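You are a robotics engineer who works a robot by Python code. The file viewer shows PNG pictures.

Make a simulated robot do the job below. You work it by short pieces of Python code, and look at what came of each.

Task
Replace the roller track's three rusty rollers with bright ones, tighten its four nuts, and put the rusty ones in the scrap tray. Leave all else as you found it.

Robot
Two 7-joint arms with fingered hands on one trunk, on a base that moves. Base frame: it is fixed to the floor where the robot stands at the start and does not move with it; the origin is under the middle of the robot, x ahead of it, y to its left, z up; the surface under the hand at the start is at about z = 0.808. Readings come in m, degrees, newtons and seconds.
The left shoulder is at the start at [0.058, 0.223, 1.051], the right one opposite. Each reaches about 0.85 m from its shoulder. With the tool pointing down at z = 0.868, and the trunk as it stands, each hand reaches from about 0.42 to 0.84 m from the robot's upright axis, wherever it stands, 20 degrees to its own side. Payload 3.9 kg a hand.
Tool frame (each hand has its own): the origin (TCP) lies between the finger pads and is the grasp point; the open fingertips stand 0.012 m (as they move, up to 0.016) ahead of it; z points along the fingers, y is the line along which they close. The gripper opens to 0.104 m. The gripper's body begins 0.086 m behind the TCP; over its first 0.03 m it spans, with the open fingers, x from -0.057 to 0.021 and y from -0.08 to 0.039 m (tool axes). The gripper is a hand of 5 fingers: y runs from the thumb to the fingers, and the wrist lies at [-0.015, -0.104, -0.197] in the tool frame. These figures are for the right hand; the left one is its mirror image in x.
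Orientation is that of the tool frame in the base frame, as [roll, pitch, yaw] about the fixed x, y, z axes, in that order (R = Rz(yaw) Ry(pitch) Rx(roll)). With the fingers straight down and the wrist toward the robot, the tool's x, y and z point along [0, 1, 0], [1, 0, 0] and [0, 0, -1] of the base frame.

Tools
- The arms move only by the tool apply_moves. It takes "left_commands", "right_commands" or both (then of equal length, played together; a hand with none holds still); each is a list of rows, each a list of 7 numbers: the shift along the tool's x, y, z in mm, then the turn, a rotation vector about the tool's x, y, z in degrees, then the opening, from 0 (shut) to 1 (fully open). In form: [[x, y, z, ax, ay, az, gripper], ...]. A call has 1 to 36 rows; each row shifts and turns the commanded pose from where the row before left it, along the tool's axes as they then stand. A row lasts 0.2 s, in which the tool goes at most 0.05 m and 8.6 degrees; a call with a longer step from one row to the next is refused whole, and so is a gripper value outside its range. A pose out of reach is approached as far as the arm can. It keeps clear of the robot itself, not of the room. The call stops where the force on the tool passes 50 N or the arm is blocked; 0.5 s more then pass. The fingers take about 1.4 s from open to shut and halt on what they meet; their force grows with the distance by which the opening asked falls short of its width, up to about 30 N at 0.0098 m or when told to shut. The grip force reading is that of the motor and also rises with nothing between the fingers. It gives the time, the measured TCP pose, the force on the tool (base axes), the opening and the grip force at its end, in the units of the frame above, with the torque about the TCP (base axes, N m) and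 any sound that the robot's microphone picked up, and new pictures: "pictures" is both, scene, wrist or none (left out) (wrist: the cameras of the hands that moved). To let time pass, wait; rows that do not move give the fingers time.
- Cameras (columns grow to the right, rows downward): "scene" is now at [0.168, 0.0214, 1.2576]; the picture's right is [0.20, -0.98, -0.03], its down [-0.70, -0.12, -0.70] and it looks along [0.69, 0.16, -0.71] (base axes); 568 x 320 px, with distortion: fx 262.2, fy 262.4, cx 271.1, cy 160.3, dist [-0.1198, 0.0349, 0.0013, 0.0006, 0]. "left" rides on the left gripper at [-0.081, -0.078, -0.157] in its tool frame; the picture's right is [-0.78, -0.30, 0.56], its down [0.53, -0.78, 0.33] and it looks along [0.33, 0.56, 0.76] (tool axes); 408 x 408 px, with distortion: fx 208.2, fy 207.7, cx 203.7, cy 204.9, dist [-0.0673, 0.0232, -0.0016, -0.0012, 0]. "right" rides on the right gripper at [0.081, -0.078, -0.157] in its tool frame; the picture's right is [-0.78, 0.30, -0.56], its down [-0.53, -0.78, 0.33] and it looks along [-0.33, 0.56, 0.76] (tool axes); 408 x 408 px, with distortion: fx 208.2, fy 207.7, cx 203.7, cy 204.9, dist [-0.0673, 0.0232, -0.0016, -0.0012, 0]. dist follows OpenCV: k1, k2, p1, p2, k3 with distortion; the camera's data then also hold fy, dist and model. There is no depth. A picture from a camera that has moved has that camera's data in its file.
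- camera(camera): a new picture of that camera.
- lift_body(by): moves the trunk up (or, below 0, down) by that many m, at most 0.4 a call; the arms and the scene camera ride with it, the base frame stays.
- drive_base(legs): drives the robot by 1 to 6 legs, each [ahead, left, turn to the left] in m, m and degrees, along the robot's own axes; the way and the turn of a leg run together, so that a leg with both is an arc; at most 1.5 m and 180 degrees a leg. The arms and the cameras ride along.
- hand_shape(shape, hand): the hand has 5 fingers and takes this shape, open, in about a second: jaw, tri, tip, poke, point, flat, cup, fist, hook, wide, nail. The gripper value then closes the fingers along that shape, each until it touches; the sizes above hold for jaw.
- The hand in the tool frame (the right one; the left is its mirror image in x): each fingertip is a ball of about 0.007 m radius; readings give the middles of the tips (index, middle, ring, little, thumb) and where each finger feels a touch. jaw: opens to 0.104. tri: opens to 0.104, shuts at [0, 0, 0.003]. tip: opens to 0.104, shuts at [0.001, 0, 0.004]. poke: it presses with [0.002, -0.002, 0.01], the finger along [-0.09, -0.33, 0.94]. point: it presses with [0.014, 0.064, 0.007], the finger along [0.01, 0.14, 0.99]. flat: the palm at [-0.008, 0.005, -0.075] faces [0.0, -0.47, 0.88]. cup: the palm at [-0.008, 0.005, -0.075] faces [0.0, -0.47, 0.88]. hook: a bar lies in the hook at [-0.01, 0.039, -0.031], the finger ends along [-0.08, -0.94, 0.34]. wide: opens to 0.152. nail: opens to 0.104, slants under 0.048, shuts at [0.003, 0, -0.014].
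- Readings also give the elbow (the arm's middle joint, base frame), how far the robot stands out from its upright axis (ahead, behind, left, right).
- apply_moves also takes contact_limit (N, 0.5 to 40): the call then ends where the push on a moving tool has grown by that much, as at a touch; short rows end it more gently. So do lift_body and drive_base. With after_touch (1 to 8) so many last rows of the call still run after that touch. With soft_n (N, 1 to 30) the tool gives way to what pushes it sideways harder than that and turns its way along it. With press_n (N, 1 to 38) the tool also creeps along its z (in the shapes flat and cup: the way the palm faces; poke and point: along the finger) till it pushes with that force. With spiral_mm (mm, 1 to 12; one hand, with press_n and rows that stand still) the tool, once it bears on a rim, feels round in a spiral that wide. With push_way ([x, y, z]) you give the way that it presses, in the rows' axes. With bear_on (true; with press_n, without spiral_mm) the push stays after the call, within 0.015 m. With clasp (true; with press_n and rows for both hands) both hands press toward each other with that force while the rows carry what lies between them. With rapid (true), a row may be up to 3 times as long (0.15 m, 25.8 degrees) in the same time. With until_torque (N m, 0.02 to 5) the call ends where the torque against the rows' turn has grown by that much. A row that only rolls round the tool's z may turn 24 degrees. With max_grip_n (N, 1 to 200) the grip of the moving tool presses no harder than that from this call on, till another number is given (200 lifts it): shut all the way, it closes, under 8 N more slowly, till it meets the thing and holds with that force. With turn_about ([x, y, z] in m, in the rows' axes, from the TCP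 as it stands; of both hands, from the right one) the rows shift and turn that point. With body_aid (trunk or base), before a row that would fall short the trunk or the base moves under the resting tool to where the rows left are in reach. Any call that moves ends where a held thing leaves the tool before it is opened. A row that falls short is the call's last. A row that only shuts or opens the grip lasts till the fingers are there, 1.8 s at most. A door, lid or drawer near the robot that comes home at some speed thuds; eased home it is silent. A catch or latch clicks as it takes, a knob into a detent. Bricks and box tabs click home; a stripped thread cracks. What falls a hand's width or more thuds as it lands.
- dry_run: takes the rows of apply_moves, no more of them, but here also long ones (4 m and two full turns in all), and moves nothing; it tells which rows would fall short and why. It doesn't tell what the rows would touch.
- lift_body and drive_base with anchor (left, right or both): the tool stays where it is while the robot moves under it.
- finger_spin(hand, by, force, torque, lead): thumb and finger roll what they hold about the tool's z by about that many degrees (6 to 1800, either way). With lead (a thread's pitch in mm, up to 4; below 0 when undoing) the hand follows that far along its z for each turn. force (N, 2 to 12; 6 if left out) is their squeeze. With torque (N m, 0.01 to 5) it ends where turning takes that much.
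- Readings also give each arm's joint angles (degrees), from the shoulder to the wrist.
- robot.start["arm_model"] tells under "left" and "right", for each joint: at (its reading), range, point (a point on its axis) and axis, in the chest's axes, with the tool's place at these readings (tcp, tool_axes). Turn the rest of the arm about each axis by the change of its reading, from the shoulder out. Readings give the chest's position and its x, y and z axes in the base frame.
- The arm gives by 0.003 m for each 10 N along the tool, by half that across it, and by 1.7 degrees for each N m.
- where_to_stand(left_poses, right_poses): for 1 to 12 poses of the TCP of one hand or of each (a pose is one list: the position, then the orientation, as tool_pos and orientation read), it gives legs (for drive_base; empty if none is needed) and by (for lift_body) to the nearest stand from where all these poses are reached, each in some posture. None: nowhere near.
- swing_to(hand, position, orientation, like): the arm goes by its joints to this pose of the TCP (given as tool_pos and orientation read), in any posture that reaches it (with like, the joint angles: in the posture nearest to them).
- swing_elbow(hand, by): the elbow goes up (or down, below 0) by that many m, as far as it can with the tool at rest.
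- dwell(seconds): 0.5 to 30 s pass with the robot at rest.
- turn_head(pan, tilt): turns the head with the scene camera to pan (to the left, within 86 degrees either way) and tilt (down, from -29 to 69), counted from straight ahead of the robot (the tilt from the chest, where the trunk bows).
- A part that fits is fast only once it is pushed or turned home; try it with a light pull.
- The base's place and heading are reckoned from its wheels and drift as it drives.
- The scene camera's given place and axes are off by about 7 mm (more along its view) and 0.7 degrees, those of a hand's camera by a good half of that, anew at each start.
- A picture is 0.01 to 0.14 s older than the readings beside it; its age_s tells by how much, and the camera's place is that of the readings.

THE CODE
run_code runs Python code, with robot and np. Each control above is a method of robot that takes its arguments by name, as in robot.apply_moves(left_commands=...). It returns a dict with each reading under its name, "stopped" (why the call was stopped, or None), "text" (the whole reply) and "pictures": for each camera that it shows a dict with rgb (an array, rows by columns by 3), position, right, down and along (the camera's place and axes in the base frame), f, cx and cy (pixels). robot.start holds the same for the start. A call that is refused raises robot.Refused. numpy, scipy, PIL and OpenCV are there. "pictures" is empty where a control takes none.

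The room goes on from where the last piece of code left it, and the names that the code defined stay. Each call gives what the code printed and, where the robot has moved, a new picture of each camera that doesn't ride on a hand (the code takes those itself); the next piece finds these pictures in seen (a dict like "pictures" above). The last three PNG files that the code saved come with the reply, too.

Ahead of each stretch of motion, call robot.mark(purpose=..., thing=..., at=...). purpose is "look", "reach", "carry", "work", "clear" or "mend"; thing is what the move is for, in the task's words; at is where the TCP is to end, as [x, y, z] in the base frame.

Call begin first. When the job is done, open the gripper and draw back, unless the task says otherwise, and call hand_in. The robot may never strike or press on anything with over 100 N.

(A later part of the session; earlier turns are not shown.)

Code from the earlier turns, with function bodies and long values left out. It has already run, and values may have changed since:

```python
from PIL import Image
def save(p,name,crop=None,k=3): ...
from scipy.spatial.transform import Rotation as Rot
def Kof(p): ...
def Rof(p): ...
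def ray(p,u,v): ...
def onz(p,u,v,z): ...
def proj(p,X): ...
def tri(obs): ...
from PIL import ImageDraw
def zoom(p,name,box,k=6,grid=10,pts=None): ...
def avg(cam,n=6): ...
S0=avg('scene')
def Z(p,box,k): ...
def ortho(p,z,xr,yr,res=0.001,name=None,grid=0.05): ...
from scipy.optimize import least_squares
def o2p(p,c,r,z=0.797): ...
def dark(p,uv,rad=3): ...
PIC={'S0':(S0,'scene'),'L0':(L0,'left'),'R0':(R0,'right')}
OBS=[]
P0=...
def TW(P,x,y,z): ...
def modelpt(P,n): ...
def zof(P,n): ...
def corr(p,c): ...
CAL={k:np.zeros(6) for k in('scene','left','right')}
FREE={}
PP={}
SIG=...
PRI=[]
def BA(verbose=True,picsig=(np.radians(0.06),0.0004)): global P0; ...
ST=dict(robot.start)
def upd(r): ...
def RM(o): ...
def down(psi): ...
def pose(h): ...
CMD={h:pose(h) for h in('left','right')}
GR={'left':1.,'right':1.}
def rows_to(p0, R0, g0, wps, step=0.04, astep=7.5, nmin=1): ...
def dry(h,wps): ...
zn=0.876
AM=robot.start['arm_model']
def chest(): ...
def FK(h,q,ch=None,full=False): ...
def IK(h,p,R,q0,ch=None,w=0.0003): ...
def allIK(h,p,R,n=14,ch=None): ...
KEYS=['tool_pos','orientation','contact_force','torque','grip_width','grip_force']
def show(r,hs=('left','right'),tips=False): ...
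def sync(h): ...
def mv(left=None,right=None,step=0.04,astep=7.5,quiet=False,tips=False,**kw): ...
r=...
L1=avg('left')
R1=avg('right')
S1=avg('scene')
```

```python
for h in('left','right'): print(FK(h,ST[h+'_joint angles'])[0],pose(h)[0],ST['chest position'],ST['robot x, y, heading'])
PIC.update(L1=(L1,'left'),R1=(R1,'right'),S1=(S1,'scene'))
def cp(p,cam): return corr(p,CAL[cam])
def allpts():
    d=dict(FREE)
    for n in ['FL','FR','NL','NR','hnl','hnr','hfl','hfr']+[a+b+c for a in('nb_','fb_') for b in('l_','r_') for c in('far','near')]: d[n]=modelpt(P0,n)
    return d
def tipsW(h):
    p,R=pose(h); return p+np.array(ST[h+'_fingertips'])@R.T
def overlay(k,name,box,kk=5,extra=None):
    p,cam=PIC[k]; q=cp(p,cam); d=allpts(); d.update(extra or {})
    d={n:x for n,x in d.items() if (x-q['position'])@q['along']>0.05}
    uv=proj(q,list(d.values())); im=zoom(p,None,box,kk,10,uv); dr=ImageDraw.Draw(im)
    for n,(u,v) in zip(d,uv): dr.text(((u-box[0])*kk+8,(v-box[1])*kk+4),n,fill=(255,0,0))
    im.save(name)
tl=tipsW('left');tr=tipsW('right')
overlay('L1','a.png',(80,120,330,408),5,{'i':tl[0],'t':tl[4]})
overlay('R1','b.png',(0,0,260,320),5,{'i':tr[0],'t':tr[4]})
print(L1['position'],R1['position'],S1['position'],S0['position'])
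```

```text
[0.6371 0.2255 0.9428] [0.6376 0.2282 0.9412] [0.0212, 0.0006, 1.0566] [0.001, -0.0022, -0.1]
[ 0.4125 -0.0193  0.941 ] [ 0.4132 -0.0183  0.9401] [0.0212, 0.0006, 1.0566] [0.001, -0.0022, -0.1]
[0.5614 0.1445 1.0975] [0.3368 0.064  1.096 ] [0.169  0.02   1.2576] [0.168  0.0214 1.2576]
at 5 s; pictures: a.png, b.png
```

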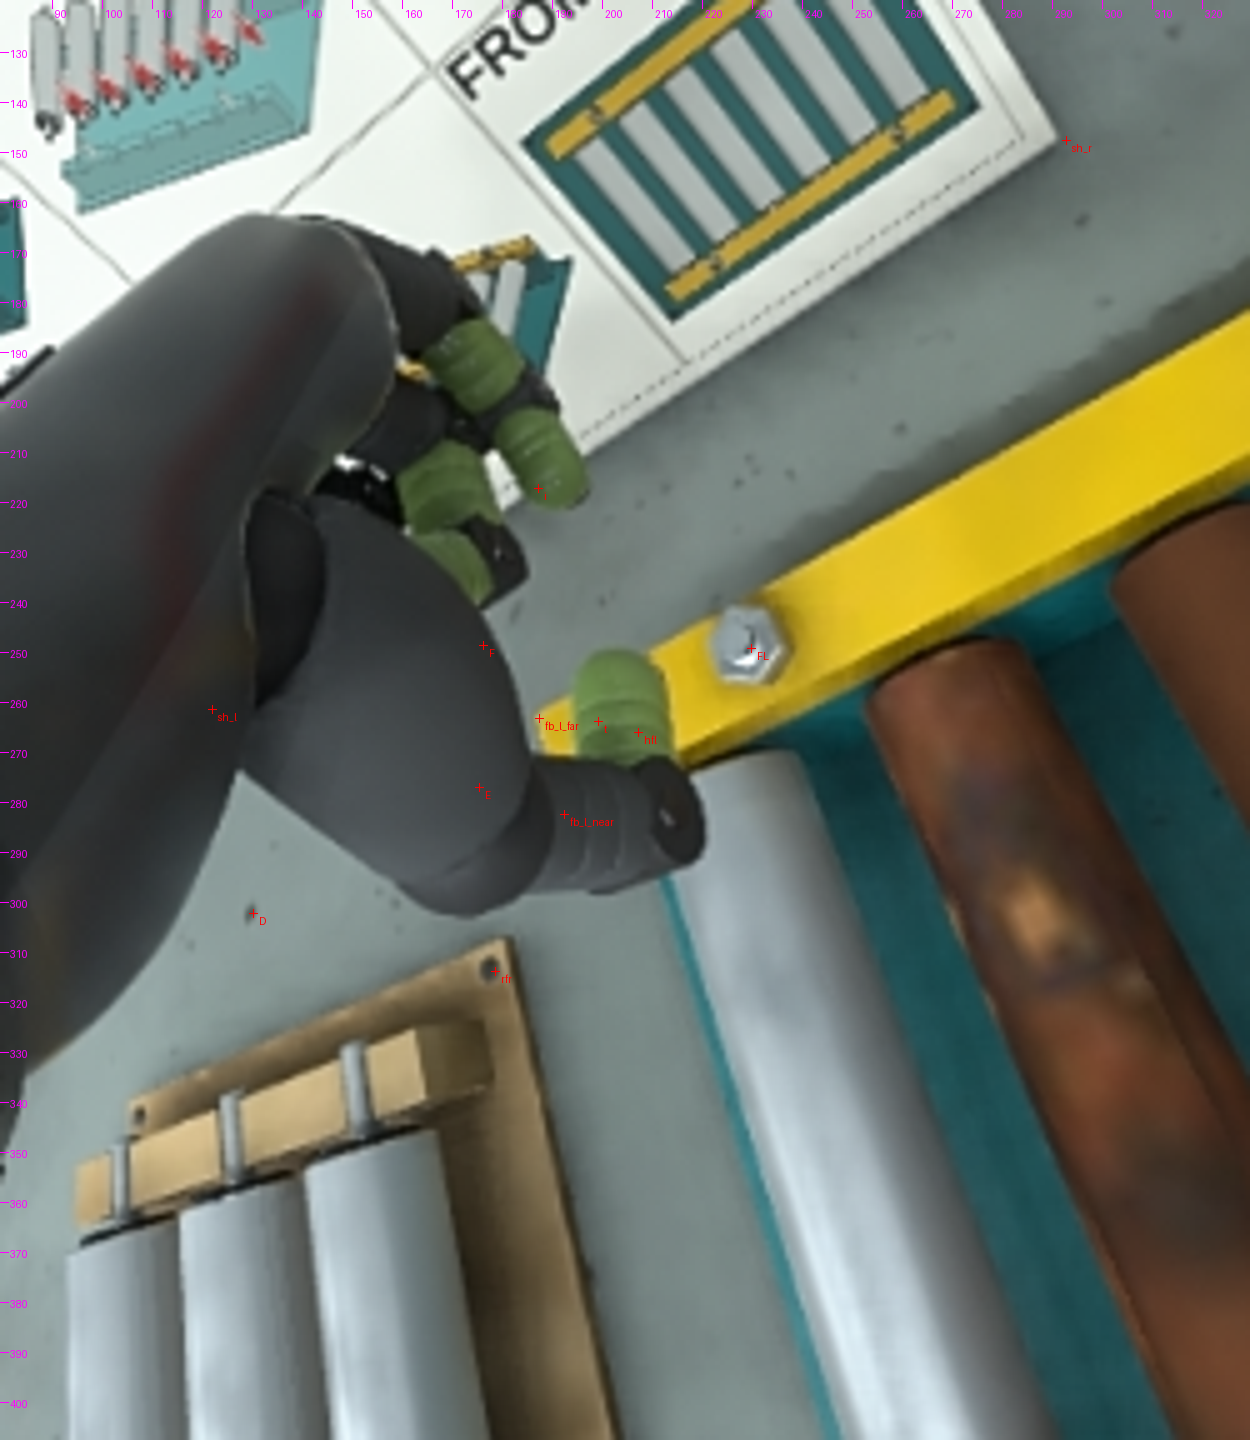

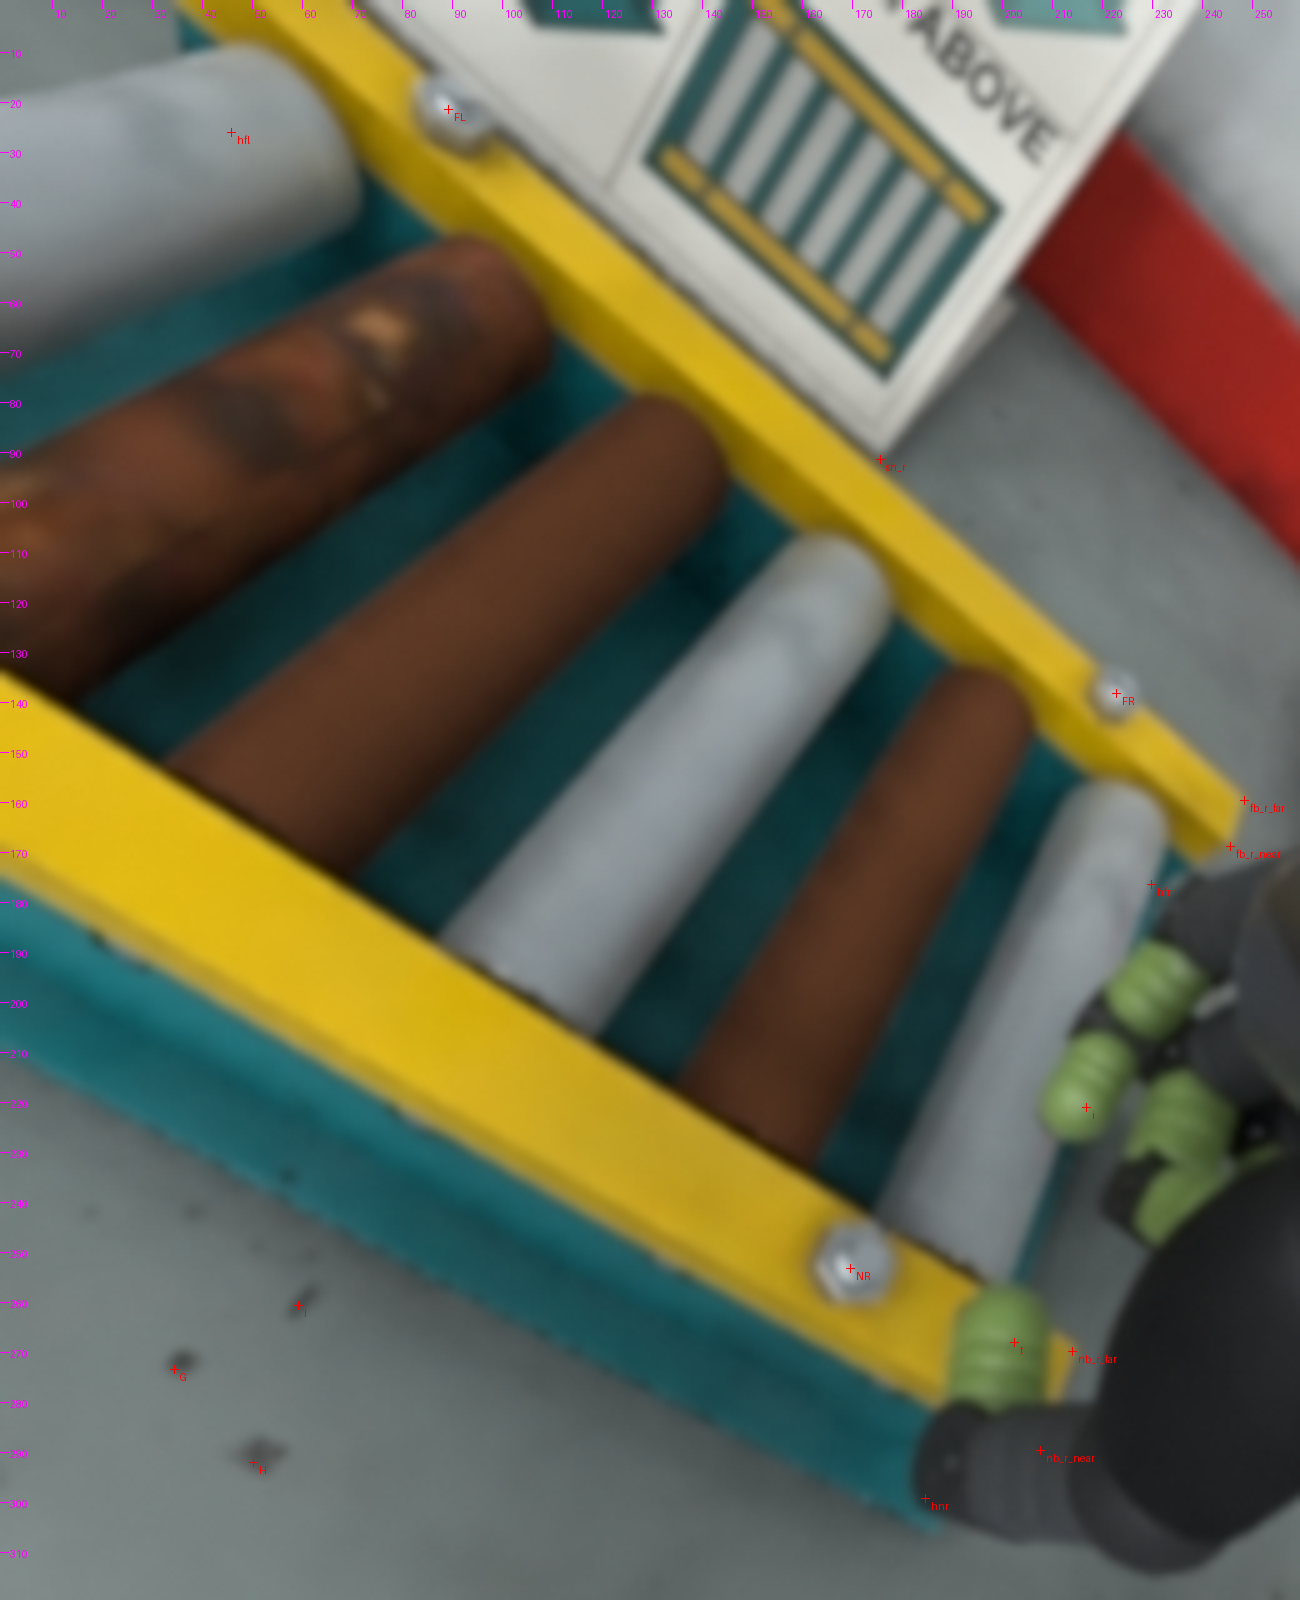

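```python
def addz(k,box,kk,d,sig=0.6):
    for n,(x,y) in d.items(): OBS.append((k,n,box[0]+x/kk-.5,box[1]+y/kk-.5,sig))
def adddark(k,names,rad=3):
    p,cam=PIC[k]; q=cp(p,cam); A=allpts()
    for n in names:
        a=proj(q,A[n])[0]; b=dark(p,a,rad); print(k,n,(b-a).round(1),end='; '); OBS.append((k,n,b[0],b[1],0.35))
adddark('L1',['D','rfr']); adddark('R1',['G','H','I','J','K'],4)
addz('L1',(80,120),5,{'FL':(740,640),'sh_r':(1058,137)})
addz('R1',(0,0),5,{'FL':(447,104),'FR':(1115,692),'NR':(850,1264),'sh_r':(884,452),'fb_r_far':(1243,803),'nb_r_far':(1077,1342)})
adddark('S1',['A','B','C','G','H','rnl','rnr','hnl','hnr'],2)
BA(picsig=(np.radians(0.08),0.0008))
def cq(k): return corr(PIC[k][0],CAL[PIC[k][1]]+PP.get(k,0))
def nutview(k,n,z=None,half=0.02):
    X=modelpt(P0,n); return ortho(cq(k),z or P0['zb']+0.008,(X[0]-half,X[0]+half),(X[1]-half,X[1]+half),0.0001,None,0.005)
def montage(ims,name,nc=3):
    w=max(i.width for i in ims);h=max(i.height for i in ims); nr=(len(ims)+nc-1)//nc
    M=Image.new('RGB',(w*min(nc,len(ims)),h*nr))
    for j,i in enumerate(ims): M.paste(i,((j%nc)*w,(j//nc)*h))
    M.save(name)
montage([nutview('L1','FL'),nutview('R1','NR'),nutview('L0','NL'),nutview('S0','NR'),nutview('S0','NL'),nutview('L0','FL')],'a.png')
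for n in('NL','NR','FL','FR'): print(n,modelpt(P0,n))
for k in PP: print(k,np.degrees(PP[k][:3]),PP[k][3:]*1000)
```

```text
L1 D [-0.6 -0.1]; L1 rfr [ 3.8 -0.3]; R1 G [ 1.5 -1.4]; R1 H [ 1.4 -1.6]; R1 I [ 1.3 -1.2]; R1 J [6.6 0.7]; R1 K [ 0.2 -1.2]; S1 A [0.  0.1]; S1 B [-0.   0.1]; S1 C [-2.1 -7.9]; S1 G [0.1 0.2]; S1 H [-0.   0.1]; S1 rnl [-3.9 -7.3]; S1 rnr [-0.1  0.1]; S1 hnl [0.2 0. ]; S1 hnr [-0.2  0.1]; cost 181.8921719603897 n 262
{'zt': '0.7927±0.0032', 'cx': '0.5296±0.0026', 'cy': '0.1078±0.0023', 'yaw': '-0.0225±0.0034', 'sx': '0.1109±0.0005', 'sy': '0.1249±0.0006', 'zs': '0.8786±0.0030', 'bl': '0.1914±0.0009', 'bw': '0.0132±0.0003', 'zb': '0.8715±0.0031', 'hx': '0.1324±0.0006', 'hy': '0.2032±0.0009', 'zp': '0.8012±0.0033', 'zr': '0.7977±0.0032'}
scene [0.269  0.1486 0.0983] [-2.1589 -6.0137 -8.2355]
left [-0.1716  0.0317  0.2528] [ 1.6027  2.9082 -0.678 ]
right [ 0.1342 -0.0541 -0.2728] [ 0.9994 -1.1088  4.0636]
out ('L0', 'rfr') [1.2864 0.0124]
out ('L1', 'rfr') [-2.7256 -0.0133]
out ('R1', 'J') [-5.6961 -1.1024]
out ('S1', 'C') [1.0294 7.2199]
out ('S1', 'rnl') [2.9274 6.5478]
NL [0.4216 0.2352 0.8786]
NR [ 0.416  -0.0146  0.8786]
FL [0.6433 0.2302 0.8786]
FR [ 0.6376 -0.0195  0.8786]
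L0 [-0.022  -0.0182 -0.0273] [-0.1376 -0.1349  0.087 ]
R0 [ 0.0152  0.0582 -0.0367] [ 0.2105 -0.7084  0.1755]
S0 [ 0.0114 -0.0317  0.0764] [ 0.3598 -0.1265 -0.5101]
L1 [0.01   0.0205 0.0452] [ 0.2502  0.3271 -0.1142]
R1 [-0.0058 -0.0629  0.0183] [-0.1391  0.6103 -0.0295]
S1 [-0.0047  0.0358 -0.073 ] [-0.4187 -0.0058  0.4273]
at 5 s; pictures: a.png
```

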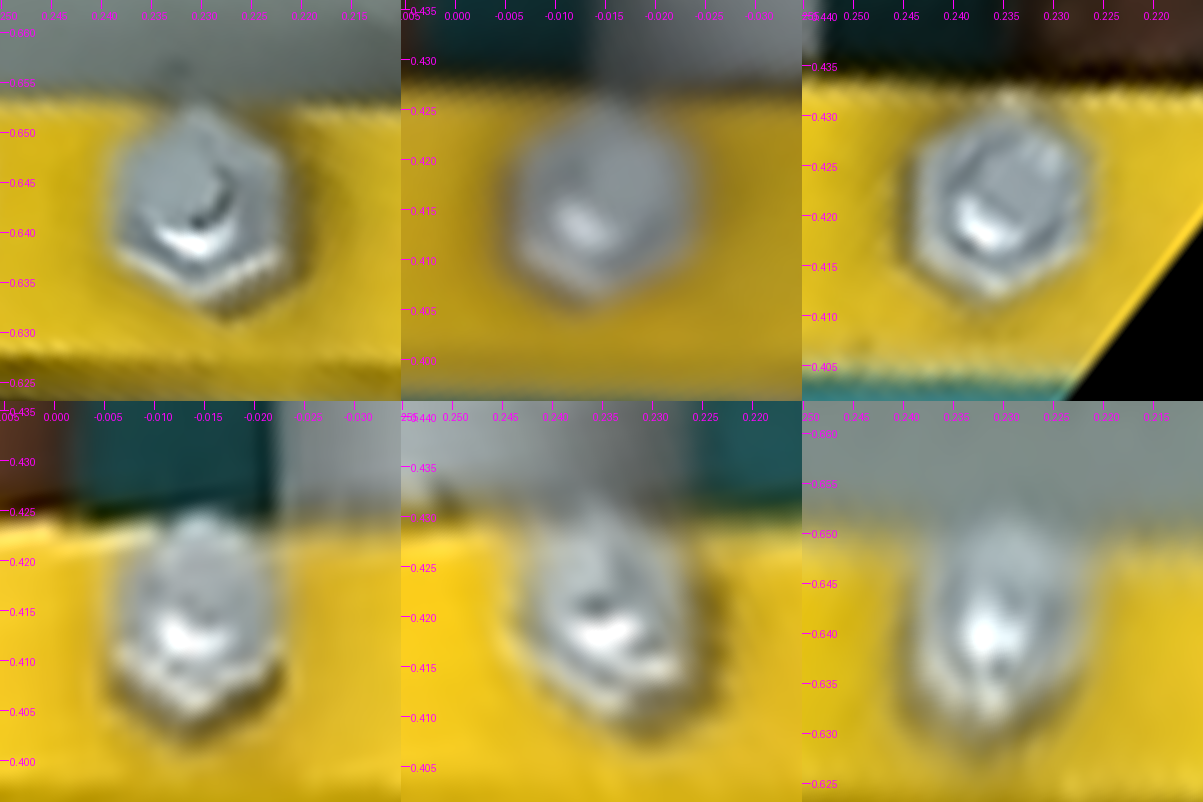

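```python
OBS[:]=[o for o in OBS if o[:2] not in[('L1','rfr'),('R1','J'),('S1','C'),('S1','rnl')]]
addz('L1',(80,120),5,{'rfr':(490,967)},0.4)
BA(picsig=(np.radians(0.08),0.0008))
def blend(h,a=0.5):
    p,R=pose(h); p0,R0=CMD[h]; CMD[h]=(p0+a*(p-p0),R0@Rot.from_rotvec(a*Rot.from_matrix(R0.T@R).as_rotvec()).as_matrix())
blend('left');blend('right')
PC={'right':np.array([0.002,-0.0003,-0.0145]),'left':np.array([-0.002,-0.0003,-0.0145])}
def tcp_for(h,X,R,off=None): return np.array(X)-R@(PC[h] if off is None else off)
def nut(n,z): X=modelpt(P0,n); X[2]=z; return X
Rr=down(29);Rl=down(-31); zb=P0['zb']
pr=tcp_for('right',nut('NR',zb+0.024),Rr); pl=tcp_for('left',nut('FL',zb+0.024),Rl)
robot.mark(purpose='reach',thing='nuts',at=pr.tolist())
r=mv(left=[(pl,Rl,0.26,6)],right=[(pr,Rr,0.26,6)],tips=True); print(pl,pr)
L2=avg('left');R2=avg('right'); PIC.update(L2=(L2,'left'),R2=(R2,'right'))
tl=tipsW('left');tr=tipsW('right')
overlay('L2','a.png',(130,170,290,330),7,{'i':tl[0],'t':tl[4]})
overlay('R2','b.png',(120,170,280,330),7,{'i':tr[0],'t':tr[4]})
montage([Image.fromarray(L2['rgb']).resize((816,816)),Image.fromarray(R2['rgb']).resize((816,816))],'c.png')
```

```text
cost 27.9664812077317 n 256
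{'zt': '0.7939±0.0031', 'cx': '0.5297±0.0027', 'cy': '0.1079±0.0023', 'yaw': '-0.0224±0.0033', 'sx': '0.1107±0.0005', 'sy': '0.1246±0.0006', 'zs': '0.8795±0.0030', 'bl': '0.1911±0.0008', 'bw': '0.0132±0.0003', 'zb': '0.8726±0.0030', 'hx': '0.1322±0.0006', 'hy': '0.2028±0.0009', 'zp': '0.8026±0.0032', 'zr': '0.7992±0.0032'}
scene [0.3643 0.0295 0.1647] [-0.9573 -6.0866 -8.283 ]
left [-0.0955 -0.0022  0.0926] [ 2.0096  3.448  -0.7496]
right [ 0.124   0.0299 -0.2939] [ 0.8611 -1.7702  3.5468]
out ('L0', 'nb_l_near') [-0.3308 -1.8579]
t 6.9 stopped: None
left tool_pos=[0.644, 0.2306, 0.8834] orientation=[-179.9, -0.1, 58.9] contact_force=[0.4, 0.0, 0.8] torque=[-0.05, 0.02, 0.04] grip_width=0.0264 grip_force=0.1
  tips [[-0.0018, 0.021, -0.0133], [0.0098, -0.0039, -0.0477], [0.0253, -0.0065, -0.0549], [0.0356, -0.0078, -0.0624], [-0.0019, -0.0221, -0.0151]] q [78.6, 39.6, -48.4, 80.2, 68.1, -76.3, -1.2]
right tool_pos=[0.4166, -0.0148, 0.8829] orientation=[179.9, 0.4, 118.8] contact_force=[-0.5, -1.2, 0.1] torque=[-0.02, -0.01, 0.01] grip_width=0.0267 grip_force=0.0
  tips [[0.0017, 0.0206, -0.0135], [-0.0091, -0.0032, -0.0464], [-0.0246, -0.0063, -0.0551], [-0.0368, -0.0077, -0.0622], [0.0015, -0.0208, -0.0151]] q [108.9, 32.3, -93.4, 128.9, -118.5, 73.7, -106.4]
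  | left joints allow a turn about the tool's z of: [70.0, -150.0]
  | right joints allow a turn about the tool's z of: [320.0, -40.0]
[0.6444 0.2316 0.8821] [ 0.4175 -0.0158  0.8821]
at 7 s; pictures: scene, a.png, b.png, c.png
```

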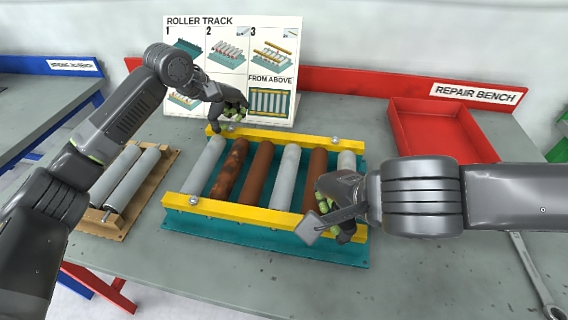

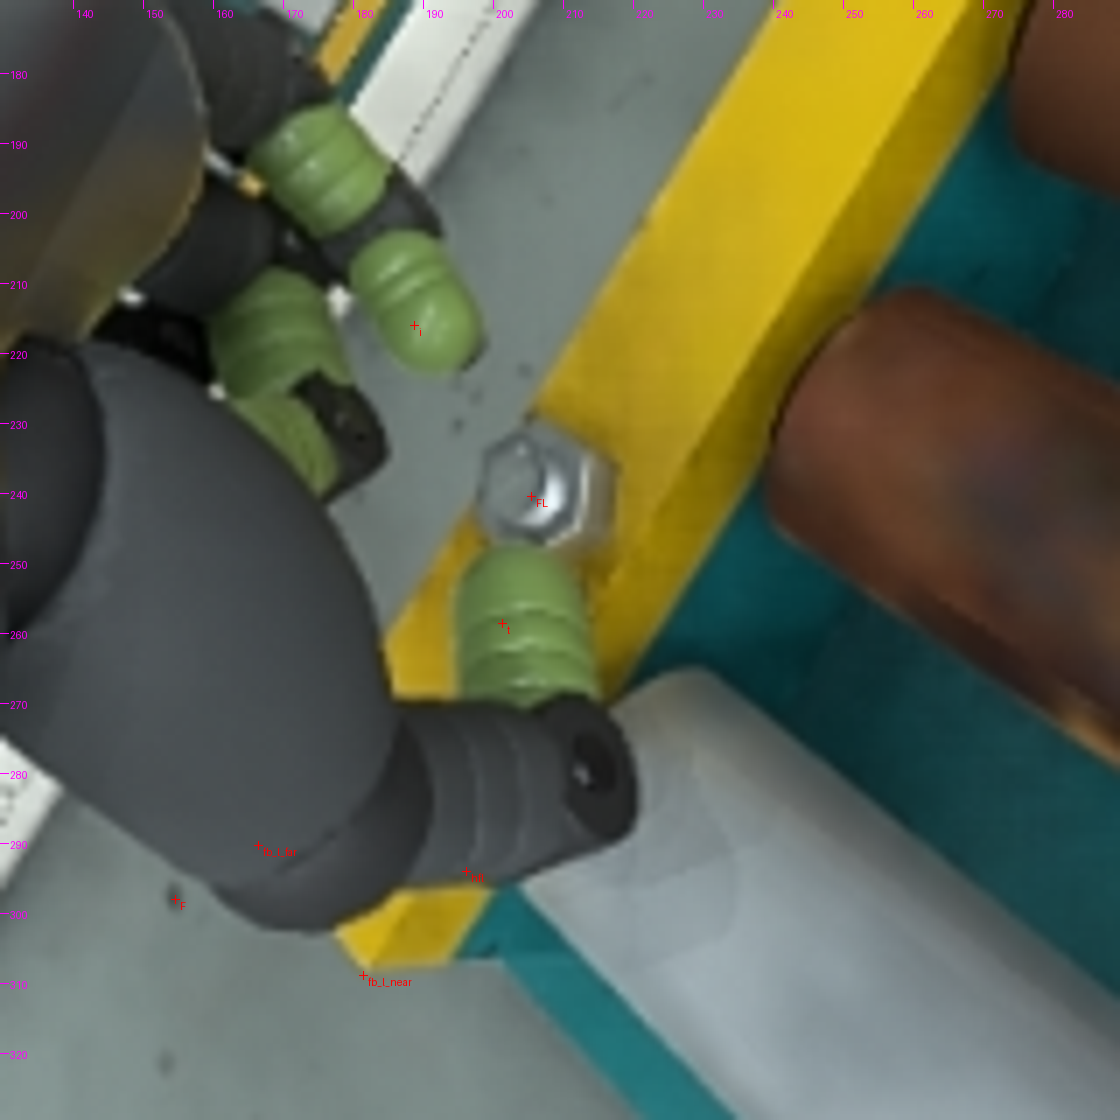

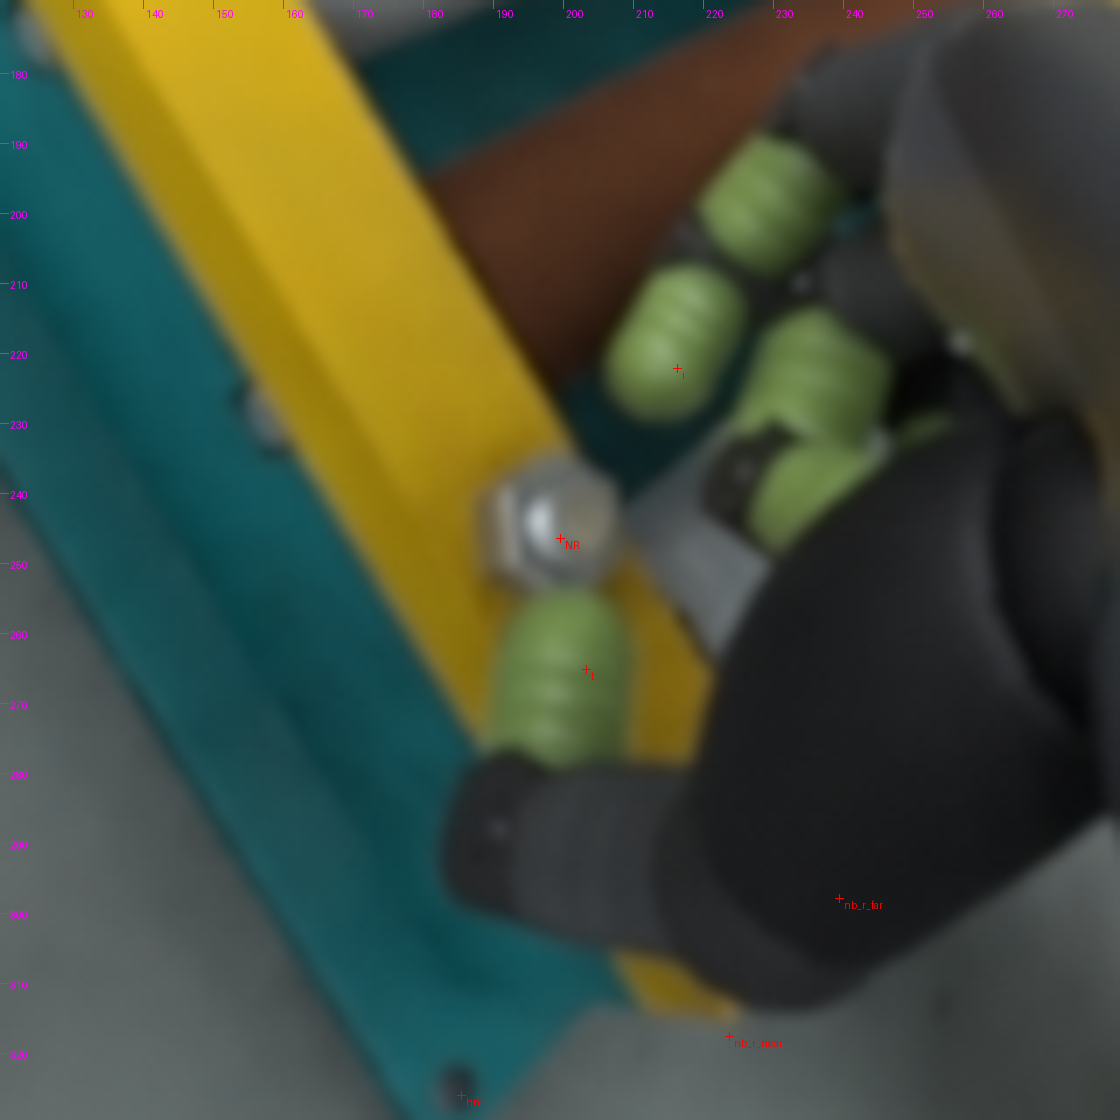

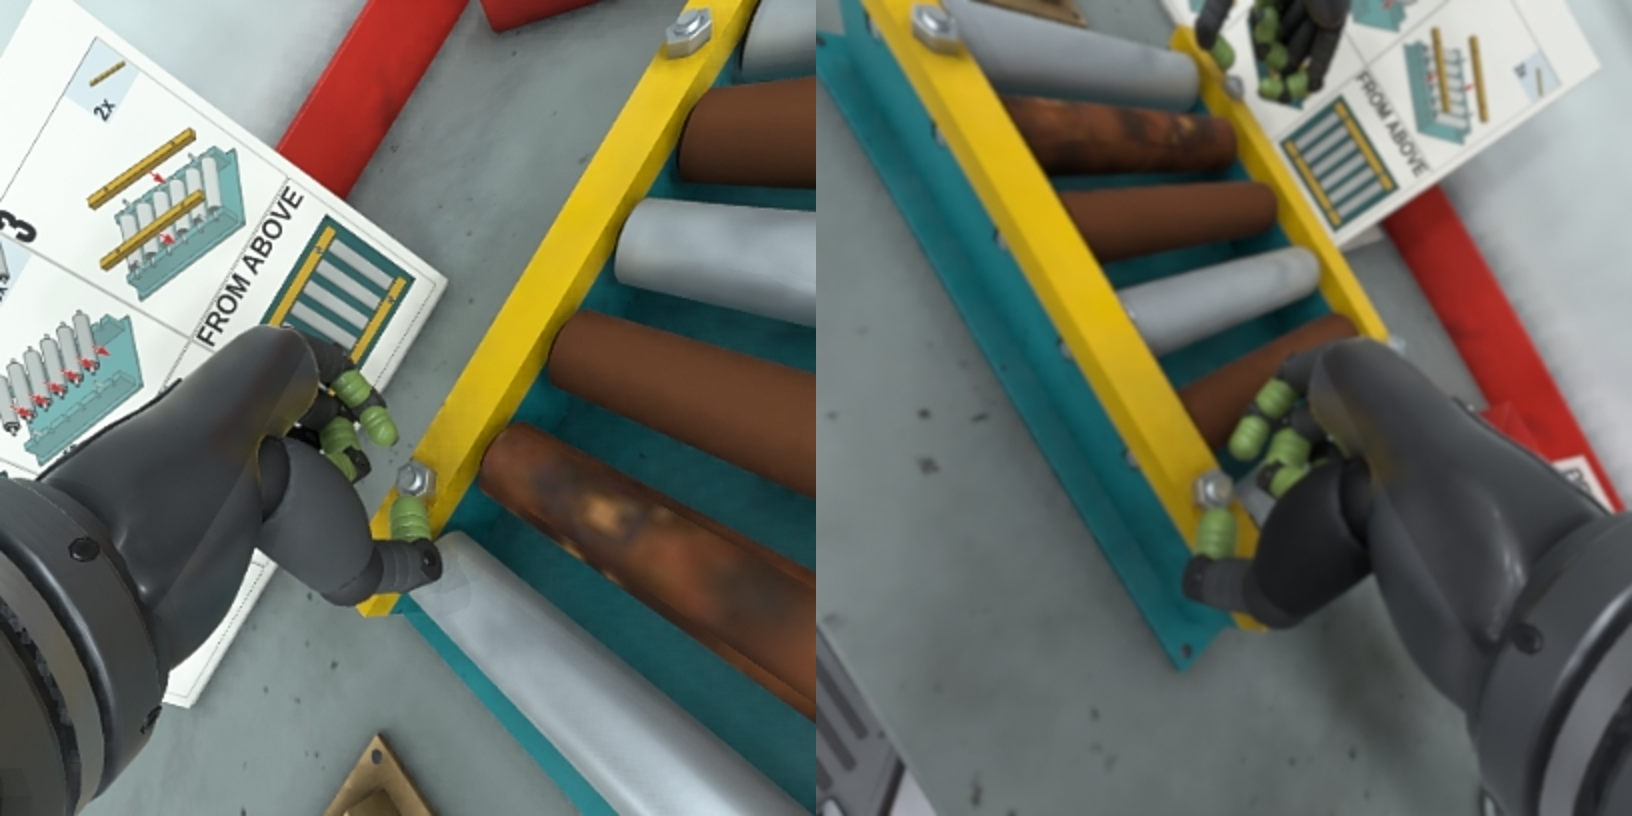

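```python
TIPOBS=[]
def addtip(k,X,box,kk,xy,sig=1.2): TIPOBS.append((k,np.array(X),box[0]+xy[0]/kk-.5,box[1]+xy[1]/kk-.5,sig))
addtip('L2',tl[0],(130,170),7,(438,328)); addtip('L2',tl[4],(130,170),7,(516,605))
addtip('R2',tr[0],(120,170),7,(657,367)); addtip('R2',tr[4],(120,170),7,(570,645))
import inspect
def BA(verbose=True,picsig=(np.radians(0.15),0.0008)):
    global P0
    keys=list(P0); names=sorted({o[1] for o in OBS if modelpt(P0,o[1]) is None}); pics=sorted({o[0] for o in OBS})
    for n in names:
        if n not in FREE:
            oo=[(cp(*PIC[o[0]]),o[2],o[3]) for o in OBS if o[1]==n]; z=zof(P0,n)
            FREE[n]=onz(*oo[0],z) if z is not None else tri(oo)[0]
    x0=np.r_[[P0[k] for k in keys],np.concatenate([CAL[k] for k in CAL]),np.concatenate([FREE[n] for n in names]),np.concatenate([PP.get(k,np.zeros(6)) for k in pics])]
    byp={k:[o for o in OBS if o[0]==k] for k in pics}
    def un(x):
        P=dict(zip(keys,x)); i=len(keys); C={k:x[i+6*j:i+6*j+6] for j,k in enumerate(CAL)}; i+=18
        F={n:x[i+3*j:i+3*j+3] for j,n in enumerate(names)}; i+=3*len(names)
        return P,C,F,{k:x[i+6*j:i+6*j+6] for j,k in enumerate(pics)}
    def f(x):
        P,C,F,E=un(x); res=[]
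        for k in pics:
            p,cam=PIC[k]; q=corr(p,C[cam]+E[k]); oo=byp[k]
            X=[F[o[1]] if o[1] in F else modelpt(P,o[1]) for o in oo]
            res.append(((proj(q,X)-np.array([o[2:4] for o in oo]))/np.array([[o[4]] for o in oo])).ravel())
        for k,X,u,v,sg in TIPOBS: res.append((proj(corr(PIC[k][0],C[PIC[k][1]]),X)[0]-[u,v])/sg)
        for k in C: res.append(C[k]/SIG[k])
        for k in E: res.append(E[k]/np.r_[[picsig[0]]*3,[picsig[1]]*3])
        for n in names:
            z=zof(P,n)
            if z is not None: res.append([(F[n][2]-z)/0.0001])
        for g in PRI: res.append(np.atleast_1d(g(P,F)))
        res.append([(P[k]-P0[k])/0.1 for k in keys])
        return np.concatenate(res)
    so=least_squares(f,x0,x_scale=0.001,loss='soft_l1',f_scale=2.0,max_nfev=25); P0,C,F,E=un(so.x); CAL.update(C); FREE.update(F); PP.update(E)
    sd=np.sqrt(np.diag(np.linalg.pinv(so.jac.T@so.jac)))
    if verbose:
        print('cost',so.cost,'n',len(so.fun)); print({k:'%.4f±%.4f'%(P0[k],sd[i]) for i,k in enumerate(keys)})
        for k in C: print(k,np.degrees(C[k][:3]),C[k][3:]*1000)
        rr=so.fun; i=0
        for k in pics:
            for o in byp[k]:
                if np.hypot(*rr[i:i+2])>3: print('out',o[:2],rr[i:i+2]*o[4])
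                i+=2
        print('tips',rr[i:i+2*len(TIPOBS)])
        for n in('NL','NR','FL','FR'): print(n,modelpt(P0,n))
addz('L2',(130,170),7,{'FL':(533,490)},0.5); addz('R2',(120,170),7,{'NR':(565,521)},0.5)
adddark('L2',['F','E','rfr'],3); adddark('R2',['G','H','I','hnr'],4)
overlay('L2','a.png',(190,0,408,160),6); overlay('R2','b.png',(0,0,310,190),5)
```

```text
L2 F [ 3.2 -5.9]; L2 E [ 0.2 -0.1]; L2 rfr [-0.3  0.2]; R2 G [-0.5 -1.5]; R2 H [-0.5 -1.6]; R2 I [-0.7 -1.4]; R2 hnr [ 0.1 -1.7];
at 7 s; pictures: a.png, b.png
```

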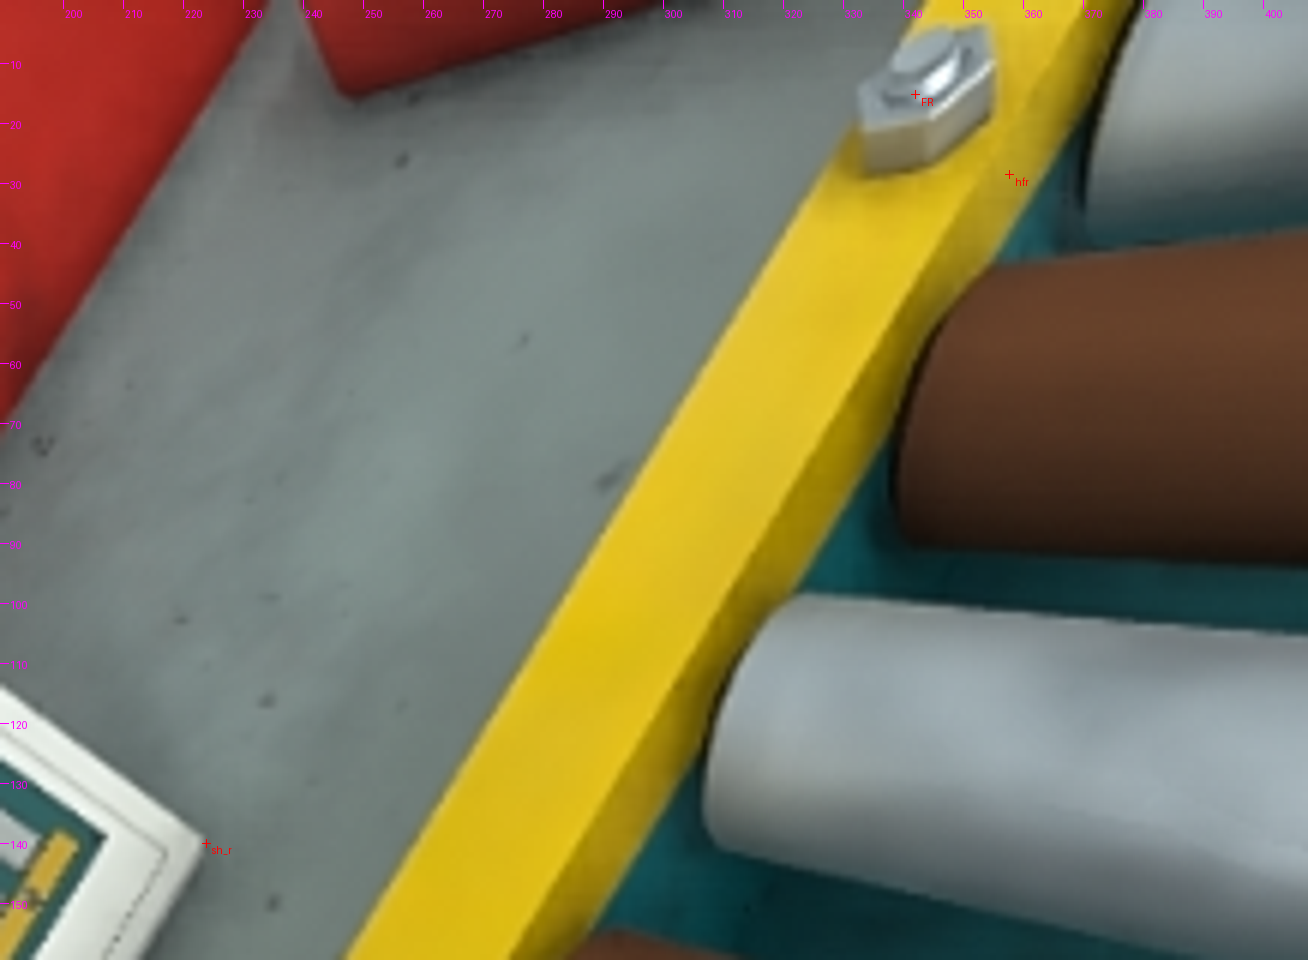

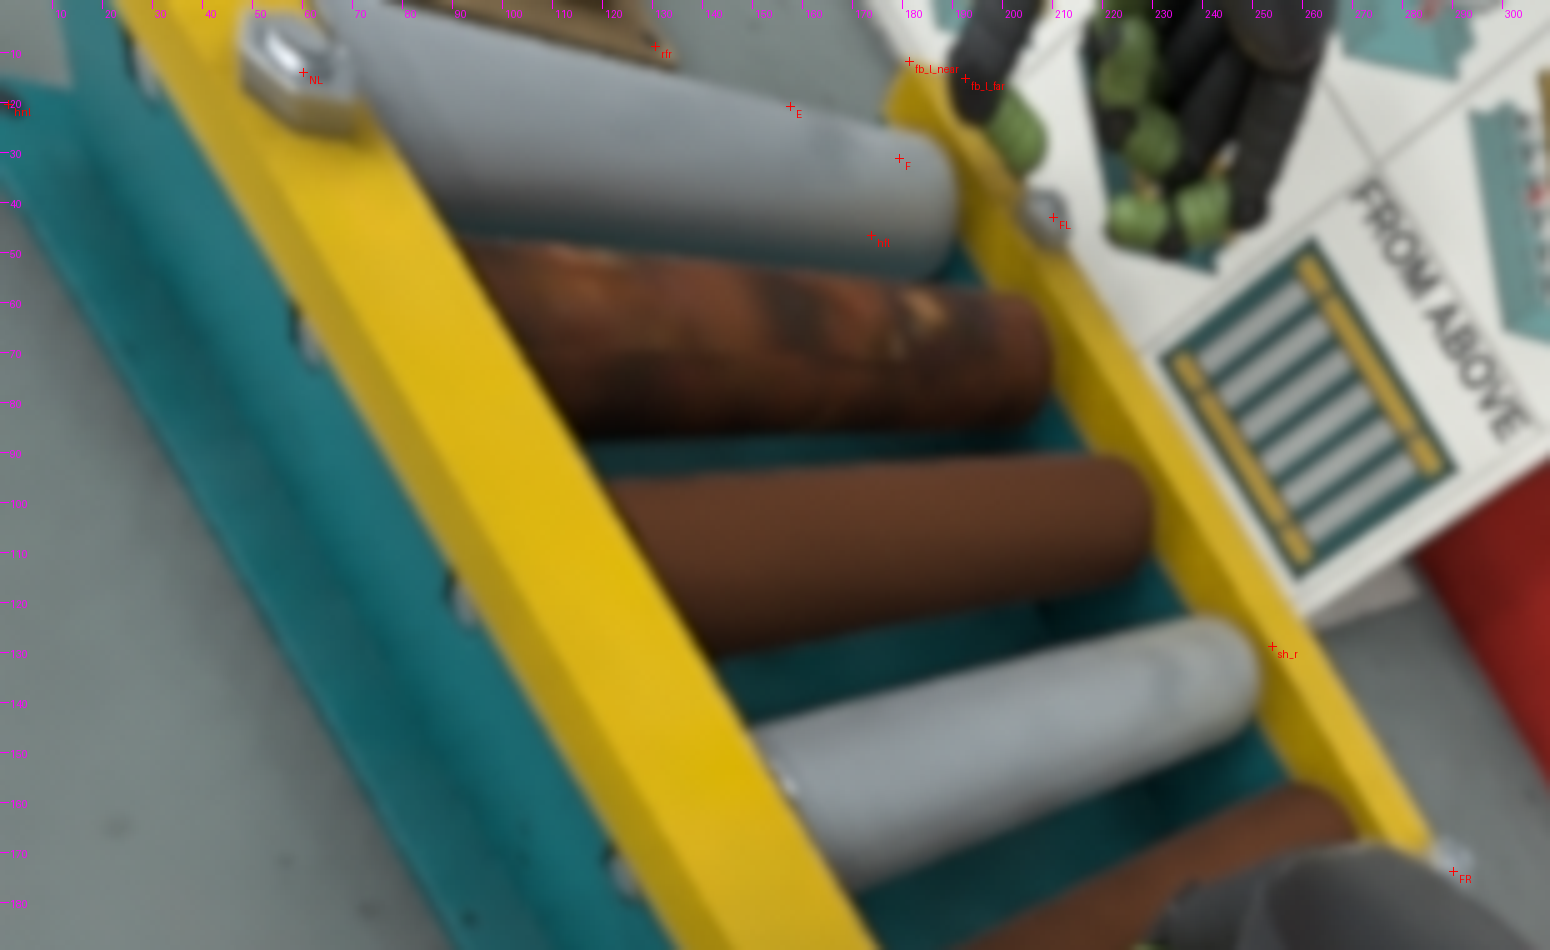

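```python
OBS[:]=[o for o in OBS if o[:2]!=('L2','F')]
addz('L2',(130,170),7,{'F':(175,897),'fb_l_near':(368,967)},0.5)
addz('L2',(190,0),6,{'FR':(927,73),'sh_r':(207,840)},0.7)
addz('R2',(0,0),5,{'NL':(295,57),'FL':(1050,210),'FR':(1450,860)},0.8)
BA()
def true_pose(k,h):
    # tool pose implied by the fitted picture
    p=PIC[k][0]; q=corr(p,PP[k]); pt,Rt=POSE[k]; D=Rof(q).T@Rof(corr(p,np.zeros(6)))
    return q['position']+D@(pt-p['position']),D@Rt
POSE={'L2':pose('left'),'R2':pose('right')}
for k,h,n in(('L2','left','FL'),('R2','right','NR')):
    p,R=true_pose(k,h); print(h,p,CMD[h][0],'nut top in tool',R.T@(modelpt(P0,n)-p))
```

```text
cost 35.417755343618914 n 306
{'zt': '0.7997±0.0021', 'cx': '0.5273±0.0012', 'cy': '0.1081±0.0007', 'yaw': '-0.0231±0.0027', 'sx': '0.1104±0.0004', 'sy': '0.1245±0.0005', 'zs': '0.8855±0.0018', 'bl': '0.1906±0.0007', 'bw': '0.0130±0.0003', 'zb': '0.8782±0.0019', 'hx': '0.1319±0.0005', 'hy': '0.2023±0.0008', 'zp': '0.8084±0.0021', 'zr': '0.8052±0.0021'}
scene [0.4044 0.0104 0.1856] [ -1.5034  -7.8202 -12.6357]
left [-0.0408 -0.06    0.0816] [ 0.253   3.8936 -5.3597]
right [ 0.153   0.1064 -0.1686] [ 2.5318 -1.0979 -1.5007]
out ('L0', 'nb_l_near') [-0.3145 -1.9844]
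tips [-0.7731 -0.7048  0.4311  0.7182  0.4336 -0.7773  0.1373  0.8472]
NL [0.4197 0.2351 0.8855]
NR [ 0.414  -0.0139  0.8855]
FL [0.6405 0.23   0.8855]
FR [ 0.6348 -0.019   0.8855]
left [0.6442 0.2307 0.883 ] [0.6444 0.2316 0.8821] nut top in tool [-0.0025 -0.0027 -0.0025]
right [ 0.4163 -0.015   0.8826] [ 0.4175 -0.0158  0.8821] nut top in tool [ 0.0021 -0.0015 -0.0029]
at 7 s; pictures: none, as the robot has not moved
```

```python
for k,h in(('L2','left'),('R2','right')):
    p,R=true_pose(k,h); CMD[h]=(0.3*CMD[h][0]+0.7*p,CMD[h][1])
zb=P0['zb']
p1=tcp_for('right',nut('NR',zb+0.015),Rr); p2=tcp_for('right',nut('NR',zb+0.003),Rr)
robot.mark(purpose='reach',thing='near right nut',at=p2.tolist())
r=mv(right=[(p1,Rr,0.26,1),(p2,Rr,0.26,5)],contact_limit=3,tips=True); print(p2, tipsW('right')[[0,4]])
R3=avg('right'); zoom(R3,'a.png',(140,180,270,310),7)
```

```text
t 8.7 stopped: stopped in row 6 (right hand): the force on the tool changed by as much as was asked; the commanded pose now lies on the row's line, as far along as the tool got
right tool_pos=[0.4158, -0.015, 0.871] orientation=[179.9, 0.3, 118.7] contact_force=[0.2, -0.3, -0.3] torque=[0.03, 0.03, -0.01] grip_width=0.027 grip_force=0.1
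  tips [[0.0017, 0.0206, -0.0135], [-0.0091, -0.0032, -0.0464], [-0.0246, -0.0063, -0.0551], [-0.0368, -0.0077, -0.0622], [0.0015, -0.0208, -0.0151]] q [107.7, 32.3, -94.2, 129.1, -120.4, 73.5, -105.8]
  | right_touch: [-, -, -, -, [-0.0016, -0.019, -0.0079]]
  | right joints allow a turn about the tool's z of: [320.0, -40.0]
  | stopped in row 6 (right hand): the force on the tool changed by as much as was asked; the commanded pose now lies on the row's line, as far along as the tool got
[ 0.4152 -0.0155  0.8667] [[ 0.433  -0.0036  0.8845]
 [ 0.3968 -0.0236  0.8861]]
at 9 s; pictures: scene, a.png
```

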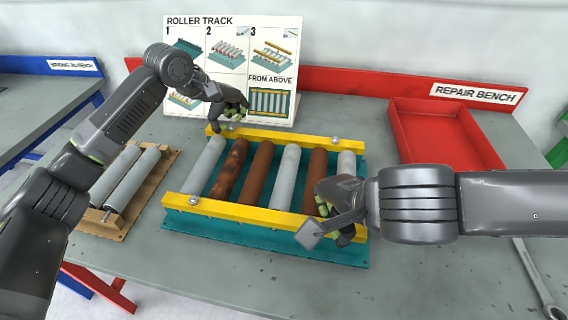

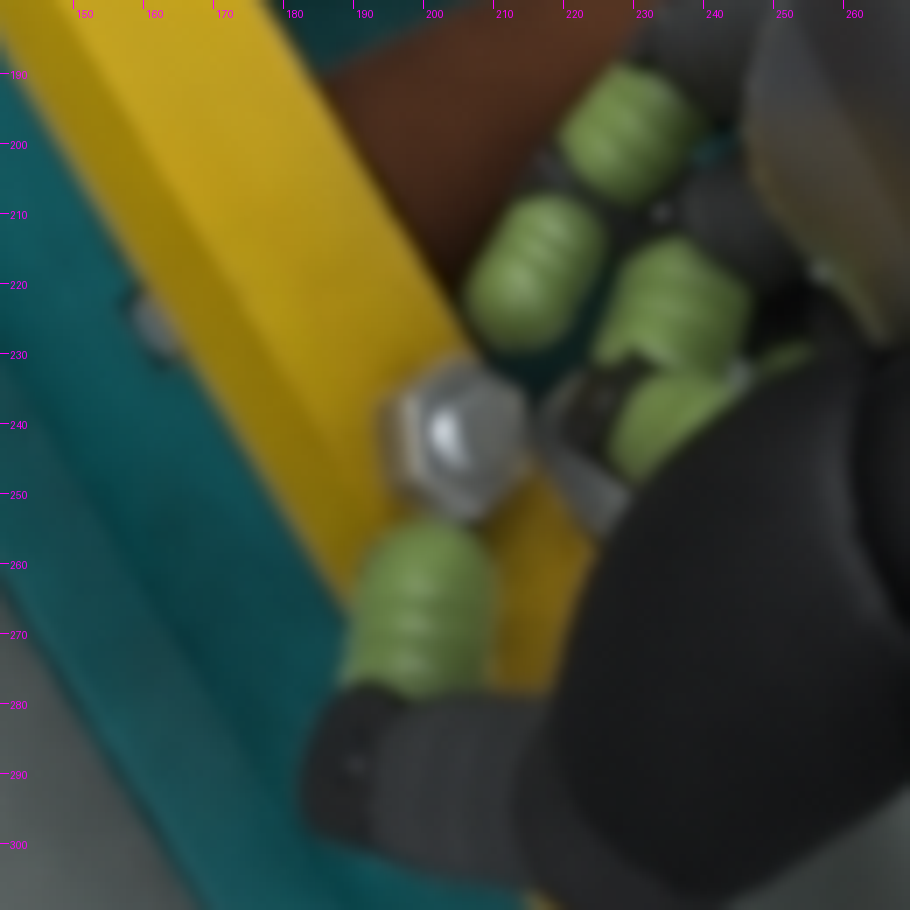

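```python
robot.mark(purpose='work',thing='near right nut',at=pose('right')[0].tolist())
r=upd(robot.finger_spin(hand='right',by=-200,force=8,lead=-1.5)); show(r,('right',),True)
R4=avg('right'); montage([zoom(R3,None,(165,200,245,280),8),zoom(R4,None,(165,200,245,280),8)],'a.png')
```

```text
t 10.4 stopped: the grip shut on nothing
right tool_pos=[0.4178, -0.0153, 0.8708] orientation=[179.8, 0.2, 118.6] contact_force=[0.7, -0.7, 1.7] torque=[0.0, -0.03, -0.07] grip_width=0.0191 grip_force=8.1
  tips [[0.0022, 0.0171, -0.0129], [-0.0088, -0.004, -0.0565], [-0.024, -0.0071, -0.0631], [-0.0359, -0.0082, -0.0685], [0.002, -0.0177, -0.0167]] q [107.7, 32.3, -94.2, 129.0, -120.5, 73.4, -105.8]
  | left_mean force: [-0.01, -0.52, 0.19]
  | right_mean force: [3.08, 0.61, 0.25]
  | right_touch: [[0.0055, 0.0135, -0.0069], -, -, -, [0.0008, -0.0108, -0.0129]]
  | fingers rolled: 0.0
  | strokes: 0
  | stopped: the grip shut on nothing
at 11 s; pictures: scene, a.png
```

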